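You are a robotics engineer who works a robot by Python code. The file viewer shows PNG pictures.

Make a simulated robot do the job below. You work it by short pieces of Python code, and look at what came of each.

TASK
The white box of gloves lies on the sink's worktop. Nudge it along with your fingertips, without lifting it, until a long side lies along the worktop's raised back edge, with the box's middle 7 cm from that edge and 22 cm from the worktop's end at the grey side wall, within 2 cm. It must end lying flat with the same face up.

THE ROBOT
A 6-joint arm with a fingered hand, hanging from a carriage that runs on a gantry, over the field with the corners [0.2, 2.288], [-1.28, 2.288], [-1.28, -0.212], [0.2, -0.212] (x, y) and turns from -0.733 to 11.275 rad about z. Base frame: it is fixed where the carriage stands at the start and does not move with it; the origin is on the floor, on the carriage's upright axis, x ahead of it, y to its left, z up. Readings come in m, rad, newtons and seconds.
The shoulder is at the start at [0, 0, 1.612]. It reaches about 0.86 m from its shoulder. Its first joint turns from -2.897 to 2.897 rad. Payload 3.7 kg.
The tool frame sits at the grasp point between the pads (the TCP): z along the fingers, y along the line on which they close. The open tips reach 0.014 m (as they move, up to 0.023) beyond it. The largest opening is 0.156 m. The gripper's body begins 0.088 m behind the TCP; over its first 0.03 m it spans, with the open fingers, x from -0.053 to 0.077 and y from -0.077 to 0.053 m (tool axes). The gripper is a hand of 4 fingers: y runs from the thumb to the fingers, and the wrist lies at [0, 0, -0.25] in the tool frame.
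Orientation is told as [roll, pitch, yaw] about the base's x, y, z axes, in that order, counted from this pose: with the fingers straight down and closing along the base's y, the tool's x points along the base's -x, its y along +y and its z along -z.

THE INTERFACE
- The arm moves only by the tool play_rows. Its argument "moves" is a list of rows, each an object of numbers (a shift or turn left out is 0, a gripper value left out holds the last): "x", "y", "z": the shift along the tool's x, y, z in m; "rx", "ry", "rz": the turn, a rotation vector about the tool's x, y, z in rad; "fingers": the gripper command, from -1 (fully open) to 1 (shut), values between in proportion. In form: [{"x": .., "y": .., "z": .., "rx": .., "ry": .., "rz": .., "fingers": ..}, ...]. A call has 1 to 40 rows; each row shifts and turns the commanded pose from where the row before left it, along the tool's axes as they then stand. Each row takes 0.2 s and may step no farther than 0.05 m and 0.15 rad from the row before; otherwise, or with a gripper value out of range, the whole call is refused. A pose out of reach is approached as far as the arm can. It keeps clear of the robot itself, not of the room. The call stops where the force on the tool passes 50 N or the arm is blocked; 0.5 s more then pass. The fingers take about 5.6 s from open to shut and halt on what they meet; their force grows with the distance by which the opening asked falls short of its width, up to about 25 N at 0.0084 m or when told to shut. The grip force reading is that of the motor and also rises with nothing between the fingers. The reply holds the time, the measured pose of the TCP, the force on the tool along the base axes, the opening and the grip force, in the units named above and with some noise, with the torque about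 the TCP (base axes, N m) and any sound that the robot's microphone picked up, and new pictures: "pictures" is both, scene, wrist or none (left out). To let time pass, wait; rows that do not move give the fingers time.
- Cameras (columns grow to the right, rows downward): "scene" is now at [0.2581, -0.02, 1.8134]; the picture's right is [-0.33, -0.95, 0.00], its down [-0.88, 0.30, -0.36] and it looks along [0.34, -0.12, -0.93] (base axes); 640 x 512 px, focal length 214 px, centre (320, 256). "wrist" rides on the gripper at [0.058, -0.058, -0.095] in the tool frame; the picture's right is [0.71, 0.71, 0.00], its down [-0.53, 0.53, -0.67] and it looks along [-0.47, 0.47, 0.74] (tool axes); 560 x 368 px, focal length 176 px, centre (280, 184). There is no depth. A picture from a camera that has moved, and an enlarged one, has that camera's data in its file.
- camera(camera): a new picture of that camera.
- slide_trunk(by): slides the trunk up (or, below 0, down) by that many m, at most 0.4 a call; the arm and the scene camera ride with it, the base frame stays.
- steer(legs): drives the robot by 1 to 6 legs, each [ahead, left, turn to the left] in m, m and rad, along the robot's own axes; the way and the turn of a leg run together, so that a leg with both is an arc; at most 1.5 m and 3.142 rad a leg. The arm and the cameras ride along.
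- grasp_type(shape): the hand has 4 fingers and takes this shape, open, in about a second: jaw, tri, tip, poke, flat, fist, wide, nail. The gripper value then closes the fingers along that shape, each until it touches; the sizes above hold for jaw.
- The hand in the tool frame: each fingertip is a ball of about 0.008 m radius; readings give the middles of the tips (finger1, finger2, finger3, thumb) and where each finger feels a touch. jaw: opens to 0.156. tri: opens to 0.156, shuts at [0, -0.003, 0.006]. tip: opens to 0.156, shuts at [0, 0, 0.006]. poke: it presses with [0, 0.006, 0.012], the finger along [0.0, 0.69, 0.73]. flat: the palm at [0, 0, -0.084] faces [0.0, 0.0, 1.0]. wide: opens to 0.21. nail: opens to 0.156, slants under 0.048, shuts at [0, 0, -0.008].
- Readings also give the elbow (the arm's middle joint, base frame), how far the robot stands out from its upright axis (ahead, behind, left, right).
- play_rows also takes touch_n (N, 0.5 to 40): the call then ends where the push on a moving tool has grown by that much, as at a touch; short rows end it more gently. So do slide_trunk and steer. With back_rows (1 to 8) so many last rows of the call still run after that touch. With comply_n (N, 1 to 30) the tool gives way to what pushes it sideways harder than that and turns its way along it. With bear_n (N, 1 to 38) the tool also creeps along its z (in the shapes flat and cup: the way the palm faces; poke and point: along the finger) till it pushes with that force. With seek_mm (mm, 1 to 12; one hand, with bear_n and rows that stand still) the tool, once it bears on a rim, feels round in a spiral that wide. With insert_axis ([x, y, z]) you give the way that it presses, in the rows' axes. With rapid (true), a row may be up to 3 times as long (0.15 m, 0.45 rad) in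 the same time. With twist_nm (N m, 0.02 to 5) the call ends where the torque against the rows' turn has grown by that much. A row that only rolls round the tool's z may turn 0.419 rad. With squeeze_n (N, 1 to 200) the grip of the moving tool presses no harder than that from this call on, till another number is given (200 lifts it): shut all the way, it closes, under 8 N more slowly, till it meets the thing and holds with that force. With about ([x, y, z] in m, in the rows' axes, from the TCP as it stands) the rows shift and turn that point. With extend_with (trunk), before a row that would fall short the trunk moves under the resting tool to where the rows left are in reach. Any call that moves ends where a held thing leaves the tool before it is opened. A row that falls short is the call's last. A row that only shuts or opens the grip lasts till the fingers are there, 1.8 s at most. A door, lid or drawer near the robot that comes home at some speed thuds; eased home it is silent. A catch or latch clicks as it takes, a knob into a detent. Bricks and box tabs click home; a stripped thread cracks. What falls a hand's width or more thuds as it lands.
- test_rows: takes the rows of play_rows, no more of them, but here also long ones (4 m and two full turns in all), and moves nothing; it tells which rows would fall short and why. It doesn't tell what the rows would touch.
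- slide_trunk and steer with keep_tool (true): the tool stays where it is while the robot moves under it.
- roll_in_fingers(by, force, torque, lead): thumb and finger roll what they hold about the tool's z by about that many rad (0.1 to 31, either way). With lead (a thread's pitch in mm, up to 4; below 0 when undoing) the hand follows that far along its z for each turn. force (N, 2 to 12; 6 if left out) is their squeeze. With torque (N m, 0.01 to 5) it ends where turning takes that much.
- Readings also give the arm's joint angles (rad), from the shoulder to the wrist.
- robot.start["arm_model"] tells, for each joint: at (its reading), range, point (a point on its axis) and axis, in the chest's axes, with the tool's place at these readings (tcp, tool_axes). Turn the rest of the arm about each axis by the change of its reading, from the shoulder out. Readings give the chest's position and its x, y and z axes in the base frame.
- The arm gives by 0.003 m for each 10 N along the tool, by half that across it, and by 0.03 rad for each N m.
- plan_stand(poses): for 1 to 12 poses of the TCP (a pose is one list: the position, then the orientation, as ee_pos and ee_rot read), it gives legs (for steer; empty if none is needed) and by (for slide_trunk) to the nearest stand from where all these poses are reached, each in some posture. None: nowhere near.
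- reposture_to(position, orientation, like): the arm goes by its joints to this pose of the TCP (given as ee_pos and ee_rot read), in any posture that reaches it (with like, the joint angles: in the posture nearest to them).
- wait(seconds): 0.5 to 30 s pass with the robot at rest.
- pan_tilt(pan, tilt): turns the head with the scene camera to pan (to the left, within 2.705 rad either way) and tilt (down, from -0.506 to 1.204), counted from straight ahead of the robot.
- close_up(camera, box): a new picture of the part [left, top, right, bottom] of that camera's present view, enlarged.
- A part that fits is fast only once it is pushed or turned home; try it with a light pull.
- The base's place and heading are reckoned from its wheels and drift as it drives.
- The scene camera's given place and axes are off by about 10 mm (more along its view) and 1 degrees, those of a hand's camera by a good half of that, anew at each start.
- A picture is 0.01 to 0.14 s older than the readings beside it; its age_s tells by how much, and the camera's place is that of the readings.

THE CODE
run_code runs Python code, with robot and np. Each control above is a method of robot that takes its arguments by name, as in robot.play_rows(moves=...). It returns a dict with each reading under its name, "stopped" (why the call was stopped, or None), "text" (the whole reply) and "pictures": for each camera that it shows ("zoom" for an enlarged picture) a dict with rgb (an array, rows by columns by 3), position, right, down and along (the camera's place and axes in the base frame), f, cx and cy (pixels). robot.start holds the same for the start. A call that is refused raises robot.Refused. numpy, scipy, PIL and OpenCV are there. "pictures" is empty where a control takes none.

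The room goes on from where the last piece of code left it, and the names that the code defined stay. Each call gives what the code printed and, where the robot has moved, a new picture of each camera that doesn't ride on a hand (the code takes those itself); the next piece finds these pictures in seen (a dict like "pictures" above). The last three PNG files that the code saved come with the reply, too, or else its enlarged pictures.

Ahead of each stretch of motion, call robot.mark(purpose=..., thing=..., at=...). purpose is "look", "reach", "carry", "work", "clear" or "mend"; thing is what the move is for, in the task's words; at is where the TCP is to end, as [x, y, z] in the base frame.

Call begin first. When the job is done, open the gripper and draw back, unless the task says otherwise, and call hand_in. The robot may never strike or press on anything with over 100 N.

Request:
begin()

```text
The code runs in /workdir/runs/start0.
clock: 0.0
ee_pos: [0.3798, -0.0224, 1.1197]
ee_rot: [-0.001, -0.001, 0.002]
force: [-0.6, 0.1, 0.4]
ft_torque: [0.01, -0.01, -0.01]
gripper_width: 0.156
finger_force: 0.1
shape: jaw
fingertips: [[0.0859, -0.0007, 0.0061], [0.0003, 0.0858, 0.0056], [-0.0863, 0.0001, 0.0058], [-0.0003, -0.0861, 0.0059]]
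joint angles: [0.056, 0.267, 0.0, 1.724, 0.0, -1.991, -1.627]
elbow: [0.1206, -0.007, 1.296]
trunk travel left (down, up): [-0.679, 0.0]
robot x, y, heading: [-0.002, -0.0013, -0.004]
stands out: [0.474, 0.094, 0.094, 0.116]
chest position: [-0.0002, 0.0006, 1.6114]
chest axes: [[1.0, 0.0, 0.0], [0.0, 1.0, 0.0], [0.0, 0.0, 1.0]]
head pan, tilt: [-0.332, 1.201]
at 0 s; pictures: scene
```

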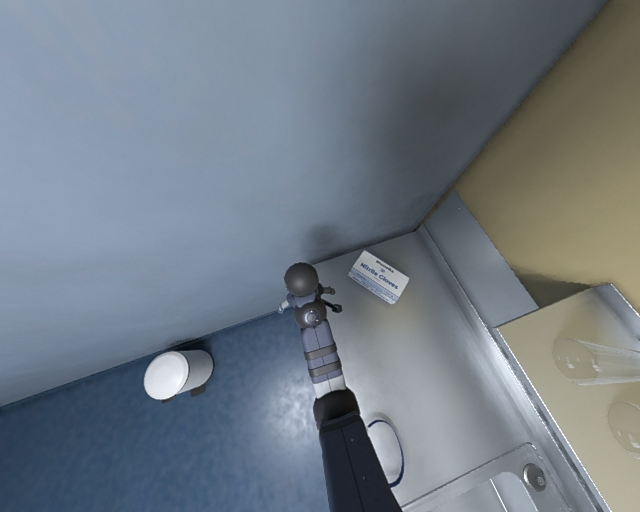

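```python
from PIL import Image
import json
print(robot.start.keys())
print(robot.start['arm_model'])
s=robot.camera(camera='scene'); sc=s['pictures']['scene']
print({k:v for k,v in sc.items() if k!='rgb'})
w=robot.camera(camera='wrist'); wc=w['pictures']['wrist']
print({k:v for k,v in wc.items() if k!='rgb'})
Image.fromarray(wc['rgb']).resize((1120,736),Image.LANCZOS).save('w0.png')
z=robot.close_up(camera='scene',box=[330,210,450,310]); zc=z['pictures']['zoom']
print({k:v for k,v in zc.items() if k!='rgb'}, zc['rgb'].shape)
Image.fromarray(zc['rgb']).save('z0.png')
z1=robot.close_up(camera='scene',box=[300,170,640,512]); zc1=z1['pictures']['zoom']
Image.fromarray(zc1['rgb']).save('z1.png')
print({k:v for k,v in zc1.items() if k!='rgb'}, zc1['rgb'].shape)
```

```text
dict_keys(['stopped', 'text', 'clock', 'ee_pos', 'ee_rot', 'force', 'ft_torque', 'gripper_width', 'finger_force', 'shape', 'fingertips', 'joint angles', 'elbow', 'trunk travel left (down, up)', 'robot x, y, heading', 'stands out', 'chest position', 'chest axes', 'head pan, tilt', 'pictures', 'arm_model'])
{'at': [0.0562, 0.26721, 0.0, 1.72439, 0.0, -1.99177, -1.62717], 'range': [[-2.86234, 2.86234], [-1.15192, 2.16421], [0.0, 0.0], [0.03491, 2.56563], [-1.46608, 1.46608], [-2.00713, 2.00713], [-3.00197, 3.00197]], 'point': [[0.0, 0.0, 0.0984], [0.0, 0.0, 0.0], [0.0268, -0.0015, -0.0982], [0.1233, -0.0069, -0.3181], [0.313, -0.0176, -0.2715], [0.3796, -0.0214, -0.2416], [0.3796, -0.0214, -0.3116]], 'axis': [[0.0, 0.0, -1.0], [-0.0562, -0.9984, 0.0], [0.0, 0.0, 0.0], [-0.0562, -0.9984, 0.0], [0.4079, -0.023, -0.9127], [-0.0562, -0.9984, 0.0], [0.0, 0.0, -1.0]], 'slides': [False, False, False, False, False, False, False], 'tcp': [0.3796, -0.0214, -0.4919], 'tool_axes': [[-1.0, -0.0001, 0.0], [-0.0001, 1.0, 0.0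], [0.0, 0.0, -1.0]]}
{'position': array([ 0.2581, -0.02  ,  1.8134]), 'right': array([-0.3253, -0.9456,  0.    ]), 'down': array([-0.8813,  0.3032, -0.3624]), 'along': array([ 0.3426, -0.1179, -0.932 ]), 'f': 214.5, 'cx': 320.0, 'cy': 256.0, 'age_s': 0.075}
{'position': array([ 0.3225, -0.0789,  1.2155]), 'right': array([-0.7073,  0.7069, -0.0015]), 'down': array([0.5255, 0.5271, 0.6678]), 'along': array([ 0.4729,  0.4716, -0.7444]), 'f': 175.8, 'cx': 280.0, 'cy': 184.0, 'age_s': 0.076}
{'position': array([ 0.2581, -0.02  ,  1.8134]), 'right': array([-0.3253, -0.9456,  0.    ]), 'down': array([-0.8813,  0.3032, -0.3624]), 'along': array([ 0.3426, -0.1179, -0.932 ]), 'f': 1098.1, 'cx': -38.4, 'cy': 235.5, 'age_s': 0.075} (512, 640, 3)
{'position': array([ 0.2581, -0.02  ,  1.8134]), 'right': array([-0.3253, -0.9456,  0.    ]), 'down': array([-0.8813,  0.3032, -0.3624]), 'along': array([ 0.3426, -0.1179, -0.932 ]), 'f': 321.1, 'cx': 160.9, 'cy': 128.7, 'age_s': 0.075} (512, 640, 3)
at 0 s; pictures: w0.png, z0.png, z1.png
```

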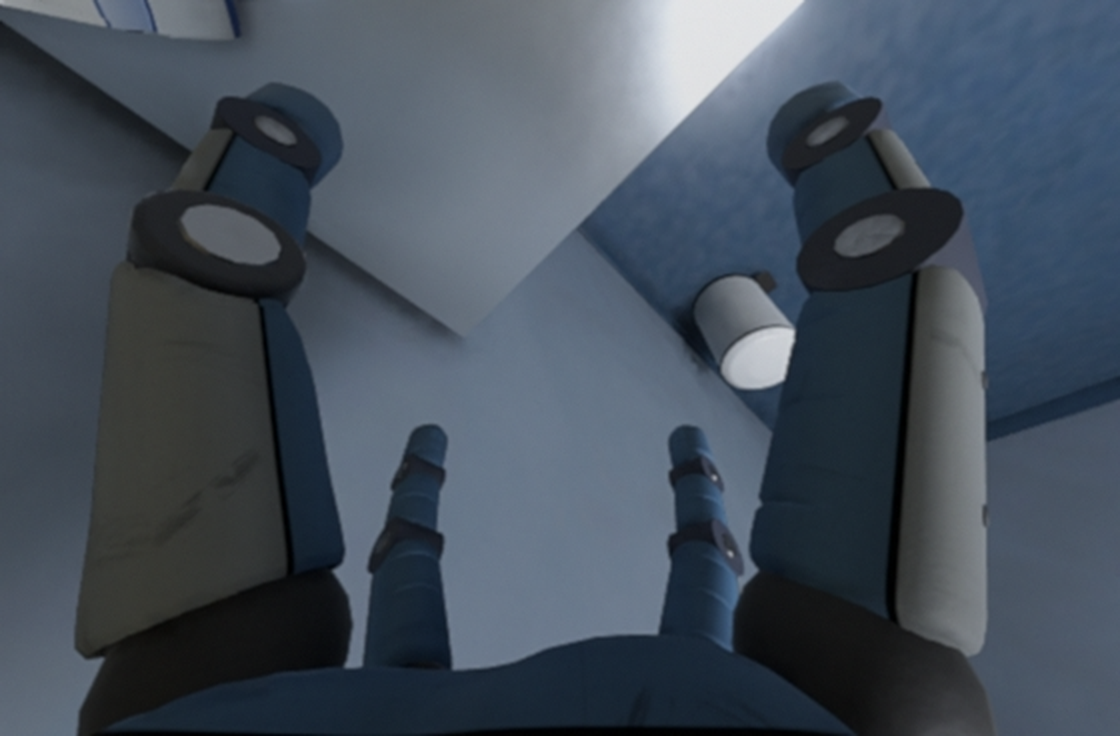

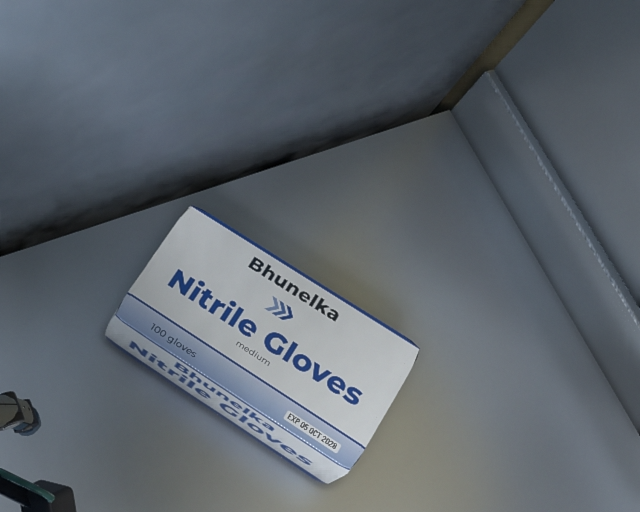

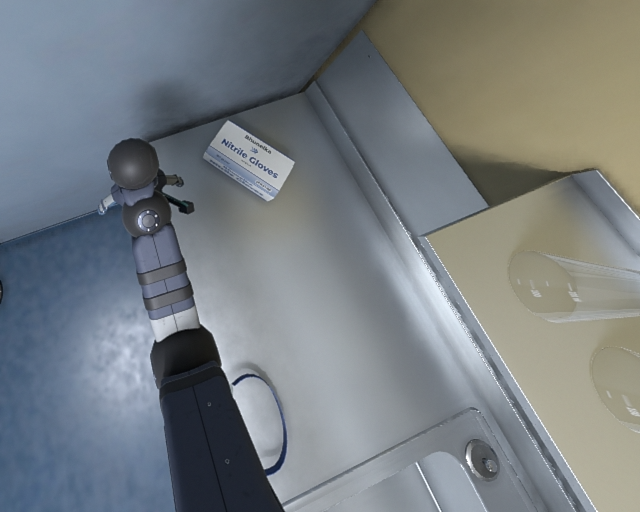

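```python
def ray(c,u,v):
    d=c['along']+c['right']*(u-c['cx'])/c['f']+c['down']*(v-c['cy'])/c['f']
    return d/np.linalg.norm(d)
def hit(c,u,v,z):
    d=ray(c,u,v); return c['position']+d*(z-c['position'][2])/d[2]
def proj(c,p):
    q=np.array(p)-c['position']; a=q@c['along']
    return np.array([c['cx']+c['f']*(q@c['right'])/a, c['cy']+c['f']*(q@c['down'])/a])
def tri(obs):
    A=np.zeros((3,3));b=np.zeros(3)
    for c,u,v in obs:
        d=ray(c,u,v);M=np.eye(3)-np.outer(d,d);A+=M;b+=M@c['position']
    p=np.linalg.solve(A,b)
    return p,[np.round(proj(c,p)-[u,v],1) for c,u,v in obs]
def zoom(cam,box,name):
    z=robot.close_up(camera=cam,box=box)['pictures']['zoom']; Image.fromarray(z['rgb']).save(name); print(name,z['rgb'].shape,z['f'],z['cx'],z['cy']); return z
za=zoom('wrist',[0,0,140,92],'za.png')
zb=zoom('scene',[270,230,390,326],'zb.png')
zd=zoom('wrist',[140,0,420,184],'zd.png')
```

```text
za.png (368, 560, 3) 703.1 1120.0 736.0
zb.png (512, 640, 3) 1143.9 266.7 138.7
zd.png (368, 560, 3) 351.5 280.0 368.0
at 0 s; pictures: za.png, zb.png, zd.png
```

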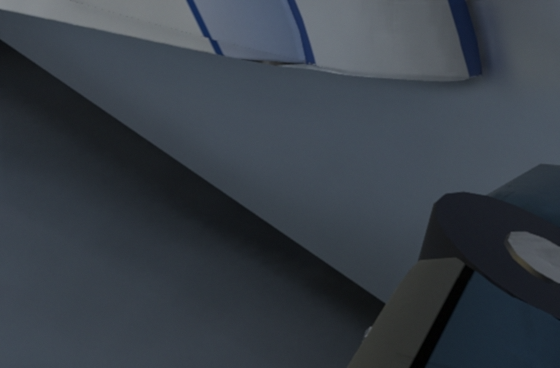

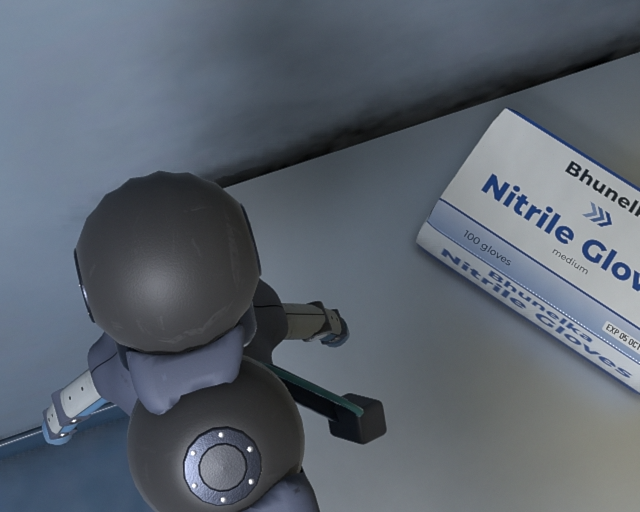

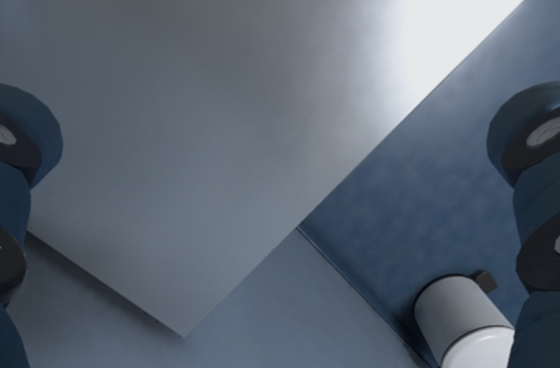

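```python
print(tri([(zc,106,335),(za,482,73)]))
print(tri([(zc,117,315),(za,308,63)]))
print(tri([(zc,128,293),(za,219,54)]))
for z in [0.82,0.85,0.88,0.9,0.92,0.95]:
    print(z)
    print('  scene end',hit(zc,0,257,z).round(3),hit(zc,451,110,z).round(3),hit(zb,225,187,z).round(3),' back',hit(zc,640,432,z).round(3))
    print('  wrist end',hit(za,0,39,z).round(3),hit(za,385,303,z).round(3),hit(zd,184,337,z).round(3),' front',hit(zd,523,0,z).round(3))
```

```text
(array([ 0.45981955, -0.22174536,  0.91698197]), [array([3.6, 2.1]), array([ 5.7, 15.3])])
(array([ 0.45827917, -0.22144653,  0.98071296]), [array([3.1, 1.8]), array([ 7.8, 15.7])])
(array([ 0.47226934, -0.23705114,  0.97999092]), [array([3.6, 2. ]), array([10.1, 18.3])])
0.82
  scene end [ 0.59  -0.173  0.82 ] [ 0.591 -0.66   0.82 ] [ 0.591 -0.094  0.82 ]  back [ 0.242 -0.666  0.82 ]
  wrist end [ 0.626 -0.41   0.82 ] [ 0.627 -0.282  0.82 ] [0.628 0.035 0.82 ]  front [0.167 0.033 0.82 ]
0.85
  scene end [ 0.58  -0.169  0.85 ] [ 0.581 -0.641  0.85 ] [ 0.581 -0.092  0.85 ]  back [ 0.243 -0.646  0.85 ]
  wrist end [ 0.603 -0.385  0.85 ] [ 0.604 -0.266  0.85 ] [0.605 0.027 0.85 ]  front [0.179 0.024 0.85 ]
0.88
  scene end [ 0.57  -0.164  0.88 ] [ 0.571 -0.622  0.88 ] [ 0.571 -0.09   0.88 ]  back [ 0.243 -0.627  0.88 ]
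  wrist end [ 0.58 -0.36  0.88] [ 0.581 -0.251  0.88 ] [0.581 0.018 0.88 ]  front [0.191 0.016 0.88 ]
0.9
  scene end [ 0.563 -0.161  0.9  ] [ 0.564 -0.609  0.9  ] [ 0.564 -0.088  0.9  ]  back [ 0.243 -0.614  0.9  ]
  wrist end [ 0.565 -0.343  0.9  ] [ 0.565 -0.241  0.9  ] [0.566 0.012 0.9  ]  front [0.199 0.01  0.9  ]
0.92
  scene end [ 0.557 -0.158  0.92 ] [ 0.557 -0.596  0.92 ] [ 0.557 -0.087  0.92 ]  back [ 0.244 -0.601  0.92 ]
  wrist end [ 0.55  -0.327  0.92 ] [ 0.55 -0.23  0.92] [0.551 0.007 0.92 ]  front [0.207 0.005 0.92 ]
0.95
  scene end [ 0.547 -0.153  0.95 ] [ 0.547 -0.576  0.95 ] [ 0.547 -0.084  0.95 ]  back [ 0.244 -0.581  0.95 ]
  wrist end [ 0.526 -0.301  0.95 ] [ 0.527 -0.215  0.95 ] [ 0.527 -0.002  0.95 ]  front [ 0.218 -0.004  0.95 ]
at 0 s; pictures: none, as the robot has not moved
```

```python
for zt in [0.96,0.97,0.98]:
    P=[hit(zc,*p,zt) for p in [(192,206),(419,346),(351,470),(117,315)]]
    print(zt,np.round(P,3).tolist(), [round(np.linalg.norm(P[i]-P[(i+1)%4]),3) for i in range(4)], np.mean(P,0).round(3))
    print('  bottom',hit(zc,106,335,zt-0.064).round(3),hit(zc,329,484,zt-0.064).round(3))
ze=zoom('scene',[400,180,540,340],'ze.png')
zf=zoom('scene',[470,260,640,440],'zf.png')
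zg=zoom('scene',[340,240,420,310],'zg.png')
```

```text
0.96 [[0.534, -0.32, 0.96], [0.362, -0.444, 0.96], [0.291, -0.348, 0.96], [0.465, -0.225, 0.96]] [np.float64(0.211), np.float64(0.119), np.float64(0.214), np.float64(0.118)] [ 0.413 -0.334  0.96 ]
  bottom [ 0.467 -0.224  0.896] [ 0.289 -0.351  0.896]
0.97 [[0.531, -0.317, 0.97], [0.361, -0.439, 0.97], [0.291, -0.345, 0.97], [0.463, -0.222, 0.97]] [np.float64(0.209), np.float64(0.118), np.float64(0.211), np.float64(0.116)] [ 0.411 -0.331  0.97 ]
  bottom [ 0.465 -0.222  0.906] [ 0.289 -0.347  0.906]
0.98 [[0.527, -0.313, 0.98], [0.36, -0.434, 0.98], [0.29, -0.341, 0.98], [0.461, -0.22, 0.98]] [np.float64(0.207), np.float64(0.117), np.float64(0.209), np.float64(0.115)] [ 0.41  -0.327  0.98 ]
  bottom [ 0.463 -0.22   0.916] [ 0.288 -0.344  0.916]
ze.png (512, 640, 3) 686.3 -160.0 243.2
zf.png (512, 640, 3) 610.1 -270.2 -11.4
zg.png (512, 640, 3) 1568.7 -118.9 117.0
at 0 s; pictures: ze.png, zf.png, zg.png
```

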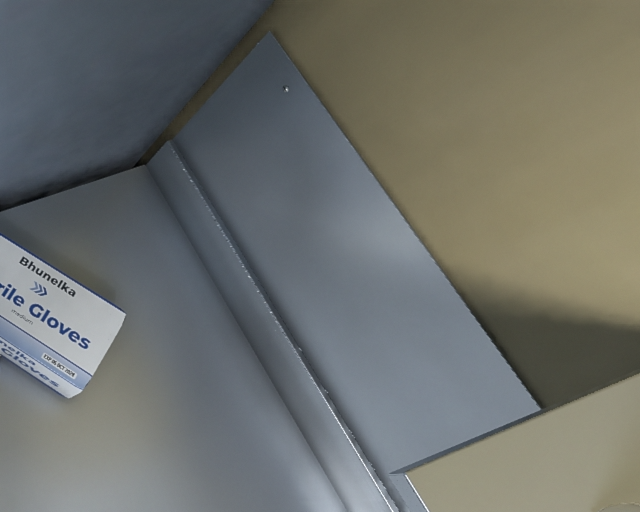

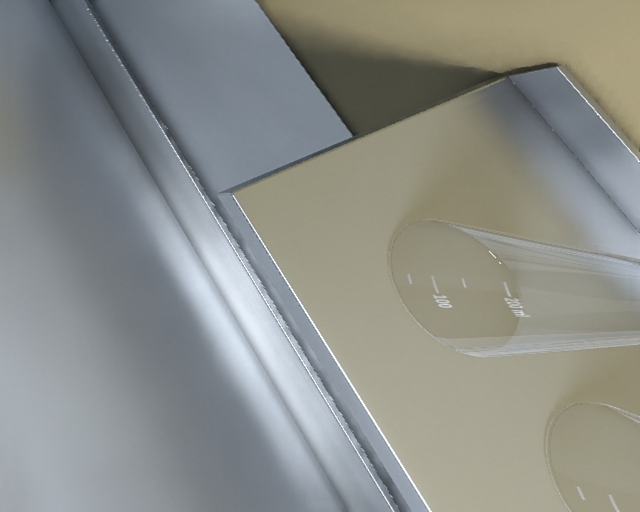

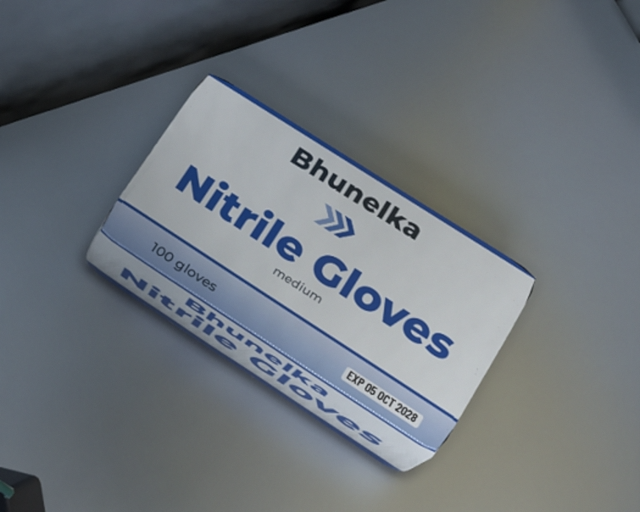

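```python
def hitax(c,u,v,ax,val):
    d=ray(c,u,v); return c['position']+d*(val-c['position'][ax])/d[ax]
zt=0.91
c0=hit(zc,451,110,zt); print('corner',c0)
print('upstand top',hitax(zc,486,71,1,c0[1]),hitax(zc,494,69,0,c0[0]))
print('splash top',hitax(ze,271,32,0,c0[0]),hitax(ze,271,32,1,-0.62),hitax(ze,541,408,1,-0.62))
for yw in [-0.61,-0.63]:
    p=hitax(zf,508,76,1,yw); print('shelf back',p, hitax(zf,558,66,1,yw),'front',hit(zf,231,193,p[2]),hit(zf,430,511,p[2]), 'beaker',hit(zf,455,285,p[2]))
    q=hit(zf,231,193,p[2]); print('lip',hitax(zf,217,193,1,q[1]))
print('bowl?',hit(zc1,245,375,0.93),hit(zc1,287,440,0.93),hit(zc1,270,472,0.93))
print('sink',hit(zc1,475,408,0.91),hit(zc1,287,503,0.91))
print('wall floor',hit(sc,0,408,0),hit(sc,270,316,0))
for t in robot.start['fingertips']:
    p=np.array(robot.start['ee_pos'])+np.array([-t[0],t[1],-t[2]]); print(p,proj(zb,p))
print(proj(zb,wc['position']))
zh=zoom('scene',[340,400,460,500],'zh.png')
```

```text
corner [ 0.56073698 -0.60224753  0.91      ]
upstand top [ 0.56042357 -0.60224753  0.98228913] [ 0.56073698 -0.611321    0.98005704]
splash top [ 0.56073698 -0.61493554  1.20706277] [ 0.56331321 -0.62        1.20190125] [ 0.13863223 -0.62        1.20860726]
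shelf back [ 0.16661014 -0.61        1.36009058] [ 0.16685829 -0.61        1.39008672] front [ 0.16347395 -0.361305    1.36009058] [-0.02847143 -0.36428831  1.36009058] beaker [ 0.0649121  -0.46779945  1.36009058]
lip [ 0.16411492 -0.361305    1.34734001]
shelf back [ 0.16350879 -0.63        1.34472416] [ 0.16376535 -0.63        1.37573712] front [ 0.16026629 -0.37287466  1.34472416] [-0.03818572 -0.3759591   1.34472416] beaker [ 0.05836336 -0.48297909  1.34472416]
lip [ 0.16092898 -0.37287466  1.33154137]
bowl? [-0.04751921 -0.11709855  0.93      ] [-0.18214225 -0.15443861  0.93      ] [-0.21736388 -0.09701047  0.93      ]
sink [-0.27948451 -0.58436489  0.91      ] [-0.28380529 -0.11058706  0.91      ]
wall floor [0.56834291 2.27974941 0.        ] [0.55977457 0.30873551 0.        ]
[ 0.2939 -0.0231  1.1136] [251.70644251 519.14374358]
[0.3795 0.0634 1.1141] [ 68.62479433 426.09215921]
[ 0.4661 -0.0223  1.1139] [163.15515168 248.57496849]
[ 0.3801 -0.1085  1.1138] [338.16587869 332.28473992]
[334.49787964 415.89868061]
zh.png (512, 640, 3) 1098.1 -89.6 -737.3
at 0 s; pictures: zh.png
```

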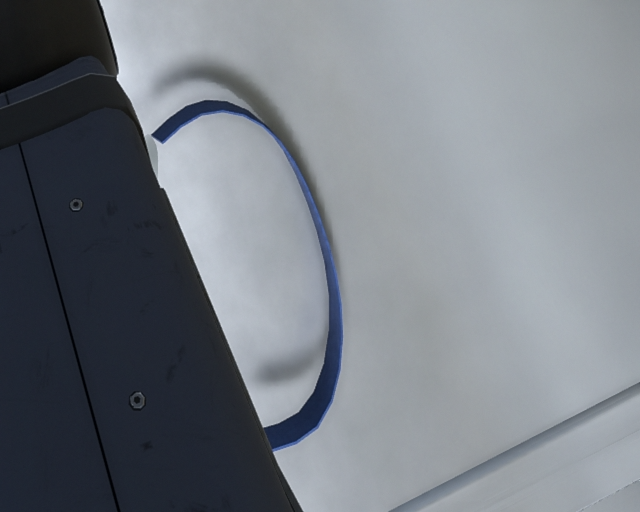

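```python
from scipy.spatial.transform import Rotation as Rot, Slerp
from scipy.optimize import linprog
R0=np.diag([-1.,1,-1])
def Rof(rpy): return Rot.from_euler('xyz',rpy).as_matrix()@R0
def rpyof(R): return Rot.from_matrix(R@R0.T).as_euler('xyz')
def R2(a): return np.array([[np.cos(a),-np.sin(a)],[np.sin(a),np.cos(a)]])
def rows_from(p,R,poses,fing=None):
    rows=[]
    for i,(q,S) in enumerate(poses):
        d=R.T@(q-p); rv=Rot.from_matrix(R.T@S).as_rotvec()
        r=dict(x=float(d[0]),y=float(d[1]),z=float(d[2]),rx=float(rv[0]),ry=float(rv[1]),rz=float(rv[2]))
        if fing is not None: r['fingers']=float(fing[i] if hasattr(fing,'__len__') else fing)
        rows.append(r); p,R=q,S
    return rows
print('side wall',hitax(zc,436,108,1,-0.615),hitax(zc,527,0,1,-0.615),hitax(sc,608,0,1,-0.615))
def minmu(a,b,ang,m):
    for mu in np.arange(0.02,1.5,0.04):
        W=[]
        for p,n,t in [((0.105,b),(-1,0),(0,1)),((a,0.059),(0,-1),(1,0))]:
            for s_ in(-1,1):
                f=np.array(n)+s_*mu*np.array(t); W.append([f[0],f[1],p[0]*f[1]-p[1]*f[0]])
        if linprog(np.ones(4),A_eq=np.array(W).T,b_eq=[np.cos(ang),np.sin(ang),m],bounds=(0,2)).status==0: return round(float(mu),2)
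for a,b in [(0.03,0.02),(0.02,0.01),(0.02,0.02),(0.04,0.03),(0.03,0.01),(0.015,0.0)]:
    print(a,b,round(np.hypot(.113-a,.067-b),3),[[minmu(a,b,np.radians(an),m) for m in(0,-0.012,-0.024)] for an in(-145,-127,-110)])
def handpose(c,th,ztip,a=0.026,b=0.016,tilt=np.radians(9),back=0.0,L=0.105,W=0.059,tz=0.011):
    A=np.array([L+.008,b]);B=np.array([a,W+.008]); sp=np.linalg.norm(A-B)
    ch=R2(th)@(A-B)/sp; fw=np.array([ch[1],-ch[0]])
    mid=np.array(c)+R2(th)@(A+B)/2-back*fw
    yaw=np.arctan2(fw[1],fw[0])-np.pi/4
    R=Rof([0,0,yaw]); ax=np.cross([0,0,-1],[*fw,0])
    R=Rot.from_rotvec(ax*tilt).as_matrix()@R
    r=sp/np.sqrt(2)
    p=np.array([*mid,ztip])-R@np.array([-r/2,r/2,tz])
    return p,R,r
p1,R1,r=handpose([0.411,-0.33],np.radians(35.7),1.02,back=0.03)
print(p1,rpyof(R1),r,'wrist',p1-0.25*R1[:,2])
for t in [(r,0),(0,r),(-r,0),(0,-r)]: print((p1+R1@[*t,0.011]).round(3))
pe,Re,_=handpose([0.34,-0.535],0,0.95); print(pe,rpyof(Re),'wrist',pe-0.25*Re[:,2])
p0=np.array(robot.start['ee_pos']);Rs=Rof(robot.start['ee_rot'])
print(robot.test_rows(moves=rows_from(p0,Rs,[(p1,R1)]))['text'])
pp,Rp,_=handpose([0.411,-0.33],np.radians(35.7),0.95)
print(robot.plan_stand(poses=[[*pp,*rpyof(Rp)],[*pe,*rpyof(Re)]])['text'])
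```

```text
side wall [ 0.58058236 -0.615       0.87058806] [ 0.58154714 -0.615       1.05452712] [ 0.5838139 -0.615      1.6435146]
0.03 0.02 0.095 [[0.02, 0.14, 0.3], [0.18, 0.02, 0.18], [0.62, 0.22, 0.06]]
0.02 0.01 0.109 [[0.06, 0.1, 0.22], [0.14, 0.06, 0.18], [0.3, 0.06, 0.14]]
0.02 0.02 0.104 [[0.06, 0.22, 0.34], [0.06, 0.1, 0.26], [0.3, 0.02, 0.18]]
0.04 0.03 0.082 [[0.06, 0.22, 0.42], [0.3, 0.06, 0.18], [0.66, 0.54, 0.1]]
0.03 0.01 0.101 [[0.14, 0.06, 0.18], [0.26, 0.1, 0.1], [0.74, 0.26, 0.02]]
0.015 0.0 0.119 [[0.1, 0.06, 0.18], [0.14, 0.02, 0.14], [0.22, 0.06, 0.14]]
[ 0.43566293 -0.17457051  1.02297664] [ 0.11152996 -0.1108427  -2.2695216 ] 0.07130918594402827 wrist [ 0.43203625 -0.13563041  1.26989873]
[ 0.481 -0.122  1.004]
[ 0.491 -0.221  1.02 ]
[ 0.39  -0.231  1.02 ]
[ 0.381 -0.131  1.004]
[ 0.43555628 -0.44905104  0.95297664] [ 0.11152996 -0.1108427  -2.89260414] wrist [ 0.45533427 -0.41531212  1.19989873]
would fall short: row 1 (row 1: the arm can't take that pose from this posture; short by 0.075 m and 0.89 rad; another posture of the arm reaches the last pose; with extend_with the robot looks for a place from which the rows are in reach)
fingertips at the last pose, as now bent (base frame): [[0.49, -0.109, 1.008], [0.501, -0.229, 1.027], [0.38, -0.24, 1.027], [0.369, -0.12, 1.008]]
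legs: [[0.1966, -0.15, 0.0]]
by: -0.1
at 0 s; pictures: scene
```

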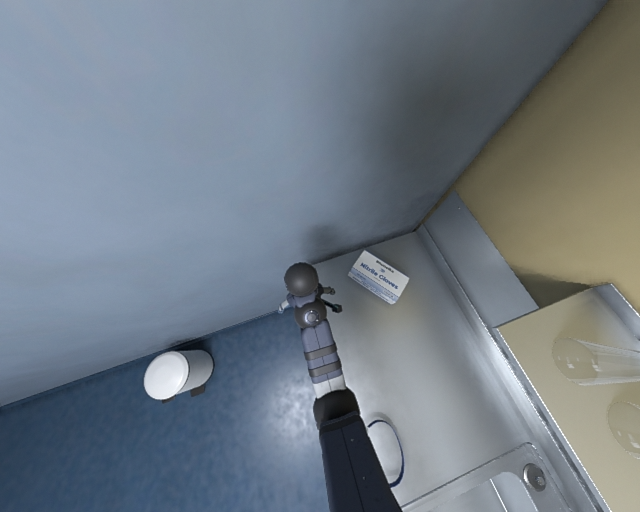

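```python
from scipy.optimize import least_squares
am=robot.start['arm_model']
def fk(q,chest):
    pts=[np.array(p,float) for p in am['point']];axs=[np.array(a,float) for a in am['axis']]
    T=np.eye(3);t=np.zeros(3);J=[]
    for i in range(7):
        J.append(T@pts[i]+t+chest)
        if np.linalg.norm(axs[i])<.5: continue
        Ri=Rot.from_rotvec(axs[i]/np.linalg.norm(axs[i])*(q[i]-am['at'][i])).as_matrix()
        t=t+T@(pts[i]-Ri@pts[i]);T=T@Ri
    return T@np.array(am['tcp'])+t+chest,T@np.array(am['tool_axes']).T,J
def ik(p,R,chest,q0):
    def f(q):
        a,B,_=fk(q,chest);return np.r_[a-p,0.3*Rot.from_matrix(B.T@R).as_rotvec(),1e-4*(q-q0),q[2]]
    r_=least_squares(f,q0);return r_.x,np.linalg.norm(r_.fun[:6])
wt=dict(wc);wt['position']=Rs.T@(wc['position']-p0)
for k in['right','down','along']: wt[k]=Rs.T@wc[k]
print('finger2',[hitax(wt,u/2,v/2,0,0).round(3) for u,v in[(686,440),(695,472),(705,545)]])
print('thumb discs',[hitax(wt,u/2,v/2,0,0.0095).round(3) for u,v in[(275,130),(230,233)]],hitax(wt,305/2,135/2,0,0).round(3))
for ch in [(0,0,1.611),(0.17,-0.15,1.611),(0.18,-0.19,1.611)]:
    print(ch);q=np.array(robot.start['joint angles'])
    for c,th,zt_,bk in [([0.411,-0.33],35.7,1.02,0.035),([0.411,-0.33],35.7,0.95,0),([0.34,-0.535],0,0.95,0),([0.34,-0.535],0,1.08,0.08)]:
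        p,R,_=handpose(c,np.radians(th),zt_,back=bk,tilt=0);q,e=ik(p,R,np.array(ch),q);print('  ',p.round(3),q.round(2),round(e,4),fk(q,np.array(ch))[2][3].round(3))
zi=zoom('wrist',[160,190,400,348],'zi.png')
zj=zoom('scene',[270,275,350,335],'zj.png')
```

```text
finger2 [array([0.   , 0.089, 0.01 ]), array([ 0.   ,  0.087, -0.008]), array([ 0.   ,  0.075, -0.043])]
thumb discs [array([ 0.01 , -0.088, -0.013]), array([ 0.01 , -0.077, -0.045])] [ 0.    -0.092  0.011]
(0, 0, 1.611)
   [ 0.435 -0.171  1.031] [ 0.37  0.54 -0.    0.94  0.   -1.49  0.32] 0.0 [ 0.192 -0.075  1.339]
   [ 0.439 -0.206  0.961] [ 0.44  0.77  0.    0.23 -0.   -0.98  0.25] 0.0159 [ 0.237 -0.111  1.392]
   [ 0.435 -0.45   0.961] [ 0.8   0.86 -0.    0.23 -0.   -0.9   0.51] 0.1123 [ 0.195 -0.201  1.416]
   [ 0.475 -0.381  1.091] [ 0.68  1.04 -0.    0.23 -0.   -1.18  0.64] 0.0459 [ 0.242 -0.194  1.468]
(0.17, -0.15, 1.611)
   [ 0.435 -0.171  1.031] [ 0.08 -0.11  0.    1.85  0.   -1.75  0.61] 0.0 [ 0.168 -0.15   1.27 ]
   [ 0.439 -0.206  0.961] [ 0.2  -0.07 -0.    1.55 -0.   -1.48  0.49] 0.0 [ 0.183 -0.153  1.27 ]
   [ 0.435 -0.45   0.961] [ 0.85  0.35  0.    1.    0.   -1.35  0.47] 0.0 [ 0.269 -0.262  1.304]
   [ 0.475 -0.381  1.091] [ 0.65  0.26  0.    1.63  0.   -1.89  0.67] 0.0 [ 0.266 -0.222  1.291]
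(0.18, -0.19, 1.611)
   [ 0.435 -0.171  1.031] [-0.08 -0.14 -0.    1.88  0.   -1.74  0.77] 0.0 [ 0.168 -0.191  1.27 ]
   [ 0.439 -0.206  0.961] [ 0.06 -0.11  0.    1.59 -0.   -1.48  0.63] 0.0 [ 0.178 -0.19   1.27 ]
   [ 0.435 -0.45   0.961] [ 0.79  0.22  0.    1.2   0.   -1.42  0.52] 0.0 [ 0.255 -0.267  1.287]
   [ 0.475 -0.381  1.091] [ 0.57  0.17  0.    1.76  0.   -1.93  0.74] 0.0 [ 0.256 -0.239  1.282]
zi.png (368, 560, 3) 409.4 280.0 -14.0
zj.png (512, 640, 3) 1715.8 400.0 -136.0
at 0 s; pictures: zi.png, zj.png
```

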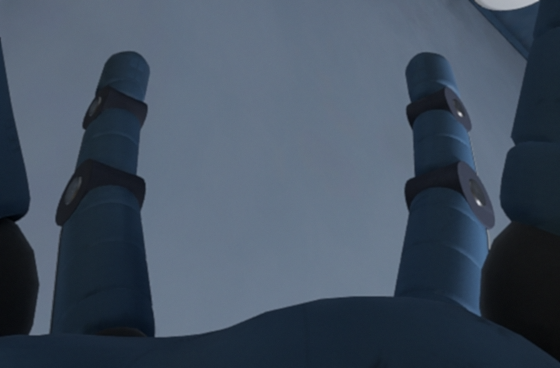

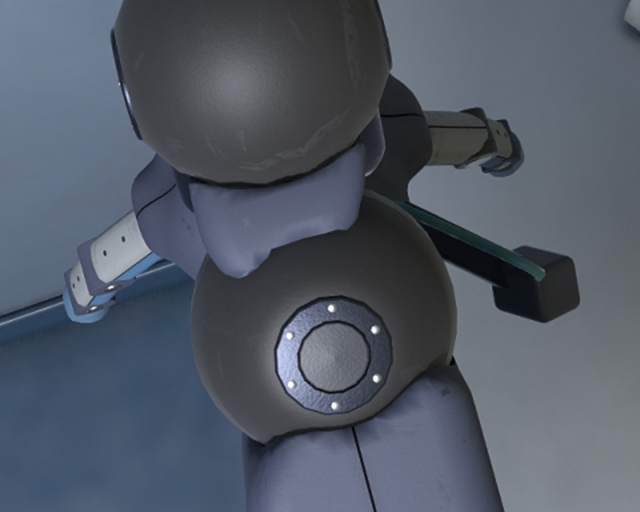

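```python
def ease(n,ra=0.2):
    t=(np.arange(n)+.5)/n; v=np.minimum(1,np.minimum(t,1-t)/ra); return np.cumsum(v)/v.sum()
def line(p,R,q,S,n):
    sl=Slerp([0,1],Rot.from_matrix([R,S])); return [(p+(q-p)*s_,sl(min(s_,1)).as_matrix()) for s_ in ease(n)]
p1,R1,r=handpose([0.411,-0.33],np.radians(35.7),1.02,back=0.035,tilt=0)
fc=1-2*(2*(r-0.008))/0.156; print(fc)
n=21
rows=rows_from(p0,Rs,line(p0,Rs,p1,R1,n),fing=np.minimum(fc,-1+(fc+1)*np.arange(1,n+1)/8))
t=robot.test_rows(moves=rows); print(t['text'])
if 'would fall short' not in t['text'] or 'none' in t['text'].split('\n')[0]:
    robot.mark(purpose='reach',thing='white box of gloves',at=p1.tolist())
    r1=robot.play_rows(moves=rows,pictures='both'); print(r1['text'])
    w1=r1['pictures']['wrist']; s1=r1['pictures']['scene']
    Image.fromarray(w1['rgb']).resize((1120,736),Image.LANCZOS).save('w1.png')
```

```text
-0.6233124601032887
every row is in reach
fingertips at the last pose, as now bent (base frame): [[0.49, -0.104, 1.025], [0.501, -0.225, 1.025], [0.38, -0.236, 1.025], [0.369, -0.115, 1.025]]
clock: 4.5
ee_pos: [0.4339, -0.1698, 1.0292]
ee_rot: [0.0, -0.001, -2.262]
force: [-0.4, 0.7, -0.2]
ft_torque: [0.01, 0.01, 0.0]
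gripper_width: 0.1257
finger_force: 0.0
shape: jaw
fingertips: [[0.0718, 0.0, 0.0071], [0.0002, 0.0711, 0.006], [-0.0708, -0.0008, 0.0073], [0.0003, -0.0708, 0.0057]]
joint angles: [0.374, 0.543, 0.0, 0.935, -0.007, -1.477, 0.325]
elbow: [0.1903, -0.0764, 1.3405]
joints allow a turn about the tool's z of: [2.618, -3.316]
trunk travel left (down, up): [-0.679, 0.0]
robot x, y, heading: [-0.002, -0.0013, -0.004]
stands out: [0.507, 0.094, 0.094, 0.242]
chest position: [-0.0003, 0.0006, 1.6112]
chest axes: [[1.0, 0.0, -0.0001], [0.0, 1.0, 0.0], [0.0001, 0.0, 1.0]]
head pan, tilt: [-0.332, 1.201]
at 4 s; pictures: scene, w1.png
```

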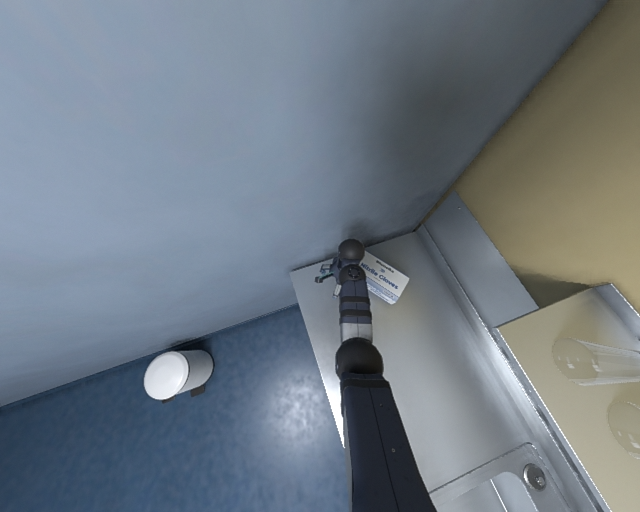

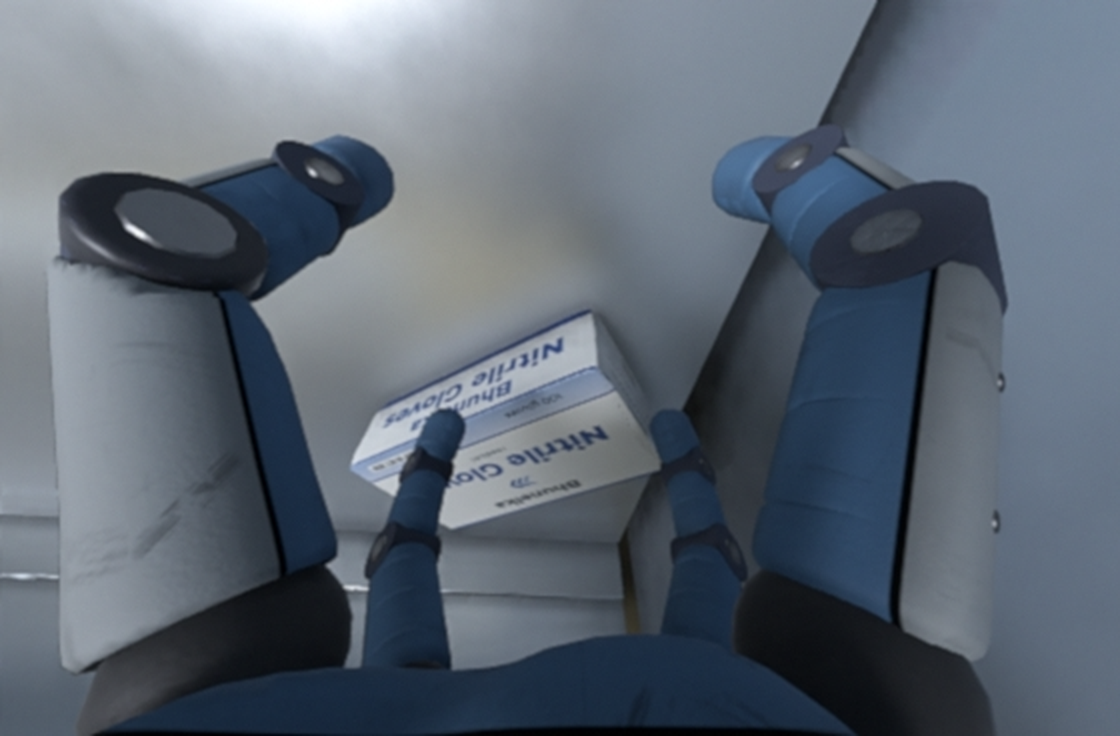

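```python
def zoom2(cam,box,name,k=2):
    z=dict(robot.close_up(camera=cam,box=box)['pictures']['zoom']); im=Image.fromarray(z['rgb']); im=im.resize((im.width*k,im.height*k),Image.LANCZOS); im.save(name)
    z['rgb']=np.array(im); z['f']*=k; z['cx']*=k; z['cy']*=k; print(name,z['position']); return z
a1=zoom2('wrist',[160,145,370,283],'a1.png')
a2=zoom2('scene',[280,205,440,333],'a2.png')
```

```text
a1.png [ 0.4272 -0.0888  1.125 ]
a2.png [ 0.258  -0.02    1.8132]
at 4 s; pictures: a1.png, a2.png
```

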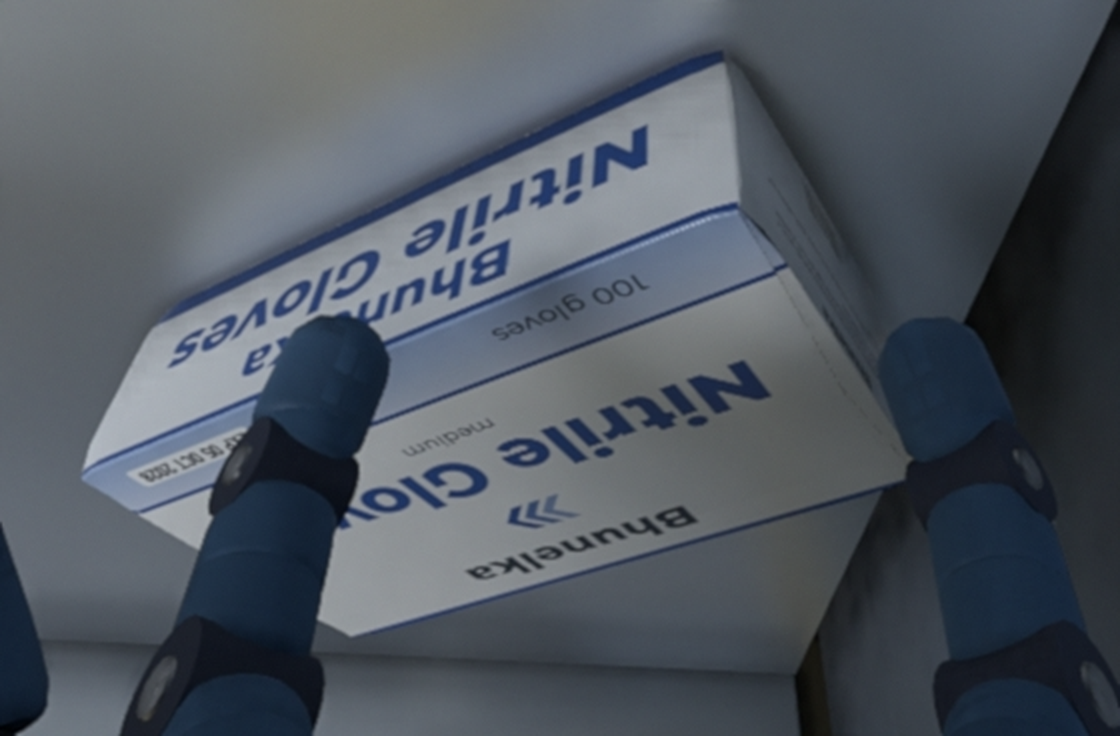

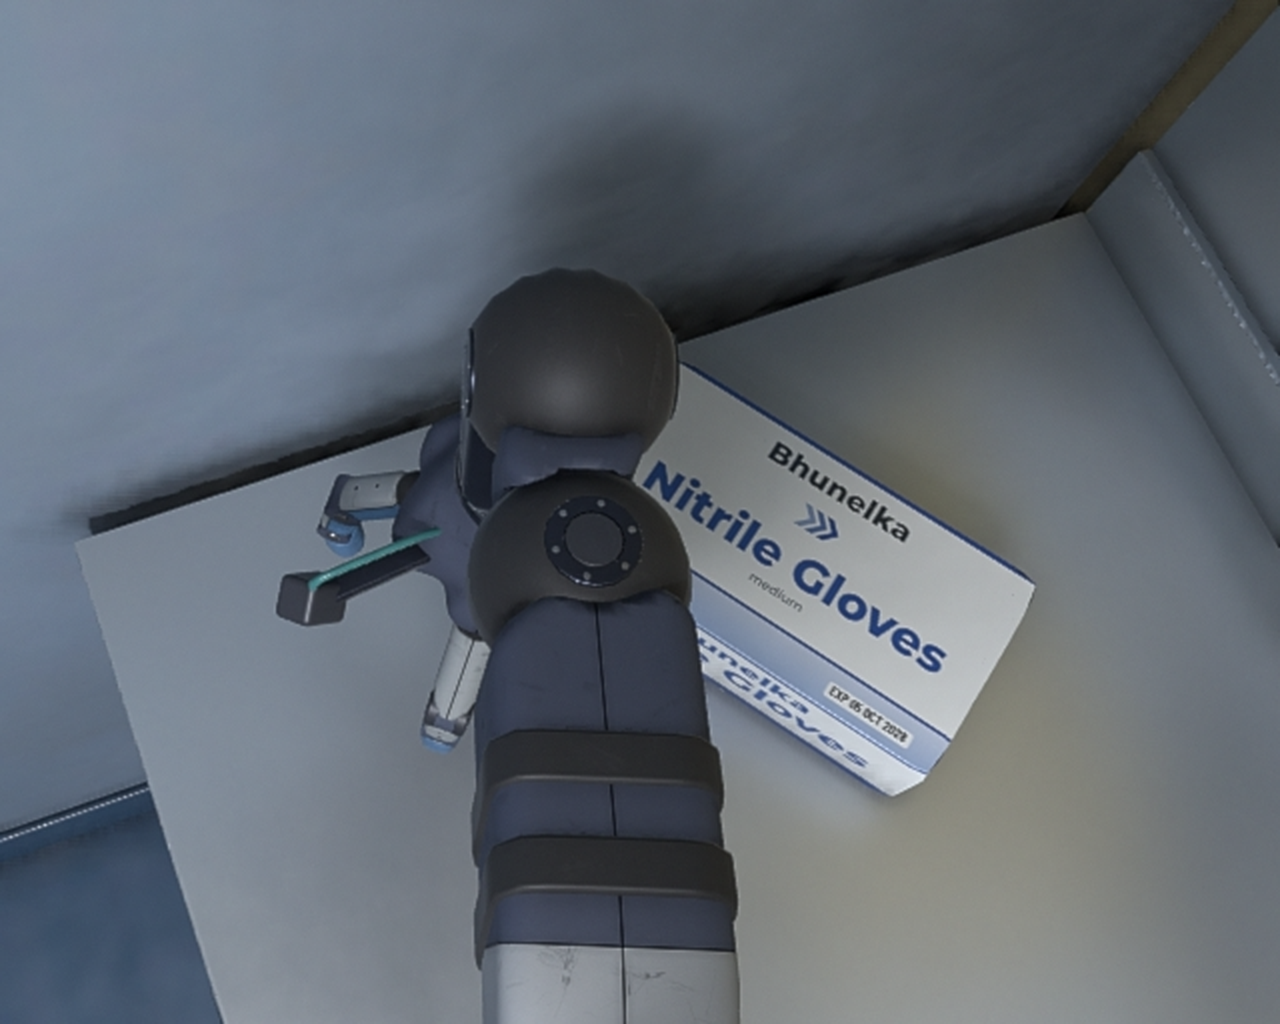

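```python
def corr(c,e):
    M=np.array([c['right'],c['down'],c['along']]).T; M2=M@Rot.from_rotvec(e[3:]).as_matrix()
    d=dict(c); d['position']=c['position']+M@e[:3]; d['right'],d['down'],d['along']=M2.T; return d
# params: es6, ew6, z, xe, yb, depth, phi, L, W, H, then box poses
def boxpt(x,k,su,sn,top):
    cx,cy,th=x[23+3*k:26+3*k]; L,W,H=x[17:20]
    return np.array([*(np.array([cx,cy])+R2(th)@[su*L/2,sn*W/2]),x[12]+top*H])
def tabpt(x,a,b,h=0): return np.array([*(x[13:15]+R2(x[16])@[a,b]),x[12]+h])
def cam(x,c,kind):
    d=corr(c,x[0:6] if kind[0]=='s' else x[6:12])
    if len(kind)>1:
        Z=Rot.from_rotvec([0,0,x[22]]).as_matrix(); d['position']=Z@d['position']+[x[20],x[21],0]
        for k in('right','down','along'): d[k]=Z@d[k]
    return d
def lineres(c,u,v,P,Q):
    n=np.cross(P-c['position'],Q-c['position']); n/=np.linalg.norm(n); return ray(c,u,v)@n*c['f']
OBS=[(zc,'s',('b',0,1,-1,1),192,206),(zc,'s',('b',0,-1,-1,1),420,346),(zc,'s',('b',0,-1,1,1),351,470),(zc,'s',('b',0,1,1,1),116,315),(zc,'s',('b',0,1,1,0),105,336),(zc,'s',('b',0,-1,1,0),329,485),
(zc,'s',('cb',),451,110),(zc,'s',('end',),0,257),(zc,'s',('back',),640,432),(a2,'s',('cf',),76,542),(a2,'s',('cb',),1085,212),(a2,'s',('front',),220,1024),(ze,'s',('back',),345,511),
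(za,'w',('b',0,1,1,0),483,76),(za,'w',('b',0,1,1,1),306,64),(za,'w',('end',),0,39),(za,'w',('end',),385,303),(zd,'w',('cf',),184,337),(zd,'w',('front',),523,0),
(a1,'w',('b',0,1,1,0),724,50),(a1,'w',('b',0,1,1,1),740,207),(a1,'w',('b',0,-1,1,1),81,476),(a1,'w',('b',0,-1,-1,1),354,638),(a1,'w',('b',0,-1,1,0),158,316),(a1,'w',('cb',),796,674),(a1,'w',('end',),1117,0),(a1,'w',('back',),45,641),(w1,'w',('end',),439,0),(w1,'w',('back',),10,257.5)]
def resid(x,OBS,show=False):
    out=[]
    for c,kind,what,u,v in OBS:
        d=cam(x,c,kind); sig=c['f']*(0.0015 if kind[0]=='s' else 0.004)*(1+((u-c['cx'])**2+(v-c['cy'])**2)/c['f']**2)**.5
        if what[0]=='b': r_=proj(d,boxpt(x,*what[1:]))-[u,v]; sig*=1 if kind[0]=='s' else 1.6
        elif what[0]=='be': r_=[lineres(d,u,v,boxpt(x,what[1],*what[2]),boxpt(x,what[1],*what[3]))]; sig*=1 if kind[0]=='s' else 1.6
        elif what[0]=='cb': r_=proj(d,tabpt(x,0,0))-[u,v]
        elif what[0]=='cf': r_=proj(d,tabpt(x,0,x[15]))-[u,v]
        elif what[0]=='end': r_=[lineres(d,u,v,tabpt(x,0,0),tabpt(x,0,1))]
        elif what[0]=='back': r_=[lineres(d,u,v,tabpt(x,0,0),tabpt(x,-1,0))]
        elif what[0]=='front': r_=[lineres(d,u,v,tabpt(x,0,x[15]),tabpt(x,-1,x[15]))]
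        if show and np.abs(np.array(r_)/sig).max()>1: print(kind,what,np.round(r_,1),round(sig,1))
        out+=list(np.array(r_)/sig)
    out+=list(x[:6]/[.007,.007,.012,.012,.012,.012])+list(x[6:12]/[.004,.004,.007,.008,.008,.008])+list(x[20:23]/[.005,.005,.008])
    return np.array(out)
def fit(x0,OBS):
    s_=least_squares(resid,x0,args=(OBS,)); x=s_.x; sd=np.sqrt(np.diag(np.linalg.inv(s_.jac.T@s_.jac))); resid(x,OBS,True)
    print('cost',s_.cost,'es',x[:6].round(4),'ew',x[6:12].round(4),'odo',x[20:23].round(4))
    print('z,xe,yb,depth,phi',x[12:17].round(4),sd[12:17].round(4)); print('LWH',x[17:20].round(4))
    for k in range((len(x)-23)//3):
        b=x[23+3*k:26+3*k]; rel=R2(-x[16])@(b[:2]-x[13:15]); print('box',k,b[:2].round(4),round(np.degrees(b[2]),1),'from end, back',(-rel[0]).round(4),rel[1].round(4),'angle',round(np.degrees(b[2]-x[16]),1))
    return x
X=fit(np.r_[np.zeros(12),.91,.56,-.605,.61,0,.21,.118,.065,0,0,0,.411,-.33,.62],OBS)
```

```text
s ('b', 0, -1, -1, 1) [2.1 2. ] 1.8
s ('b', 0, -1, 1, 0) [-2.7 -1.6] 1.8
s ('front',) [3.6] 2.7
cost 8.851795966541909 es [ 0.0019  0.0043  0.0082  0.0056  0.003  -0.0004] ew [ 0.0018  0.0036  0.0042  0.0041 -0.0031 -0.0037] odo [-0.  0.  0.]
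z,xe,yb,depth,phi [ 0.9144  0.5594 -0.6024  0.6144  0.0034] [0.0077 0.0045 0.009  0.0103 0.0073]
LWH [0.2099 0.1164 0.0611]
box 0 [ 0.4107 -0.3315] 35.6 from end, back 0.1478 0.2714 angle 35.4
at 4 s; pictures: none, as the robot has not moved
```

```python
robot.mark(purpose='reach',thing='white box of gloves',at=p1.tolist())
r2=robot.steer(legs=[[0.17,-0.16,0]],keep_tool=True); print(r2['text'])
b1=zoom2('wrist',[160,145,370,283],'b1.png')
s2=robot.camera(camera='scene')['pictures']['scene']
u=proj(s2,[0.42,-0.42,0.93]); print(u)
bx=[int(u[0]-80),int(u[1]-64),int(u[0]-80)+160,int(u[1]-64)+128]
b2=zoom2('scene',bx,'b2.png')
```

```text
clock: 9.7
ee_pos: [0.4365, -0.1746, 1.0301]
ee_rot: [0.0, 0.0, -2.266]
force: [0.9, 0.8, -0.4]
ft_torque: [-0.01, 0.01, 0.01]
gripper_width: 0.1257
finger_force: 0.0
shape: jaw
fingertips: [[0.0718, 0.0, 0.0071], [0.0002, 0.0711, 0.006], [-0.0708, -0.0008, 0.0073], [0.0003, -0.0708, 0.0057]]
joint angles: [0.038, -0.112, 0.0, 1.848, 0.002, -1.735, 0.653]
elbow: [0.1652, -0.1627, 1.2728]
trunk travel left (down, up): [-0.679, 0.0]
robot x, y, heading: [0.1706, -0.1633, -0.005]
stands out: [0.337, 0.094, 0.103, 0.094]
chest position: [0.1725, -0.1636, 1.6123]
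chest axes: [[1.0, -0.0047, -0.0001], [0.0047, 1.0, 0.0], [0.0001, 0.0, 1.0]]
head pan, tilt: [-0.332, 1.201]
b1.png [ 0.4293 -0.0934  1.1248]
[377.03944097 320.95758627]
b2.png [ 0.4303 -0.1848  1.8132]
at 10 s; pictures: scene, b1.png, b2.png
```

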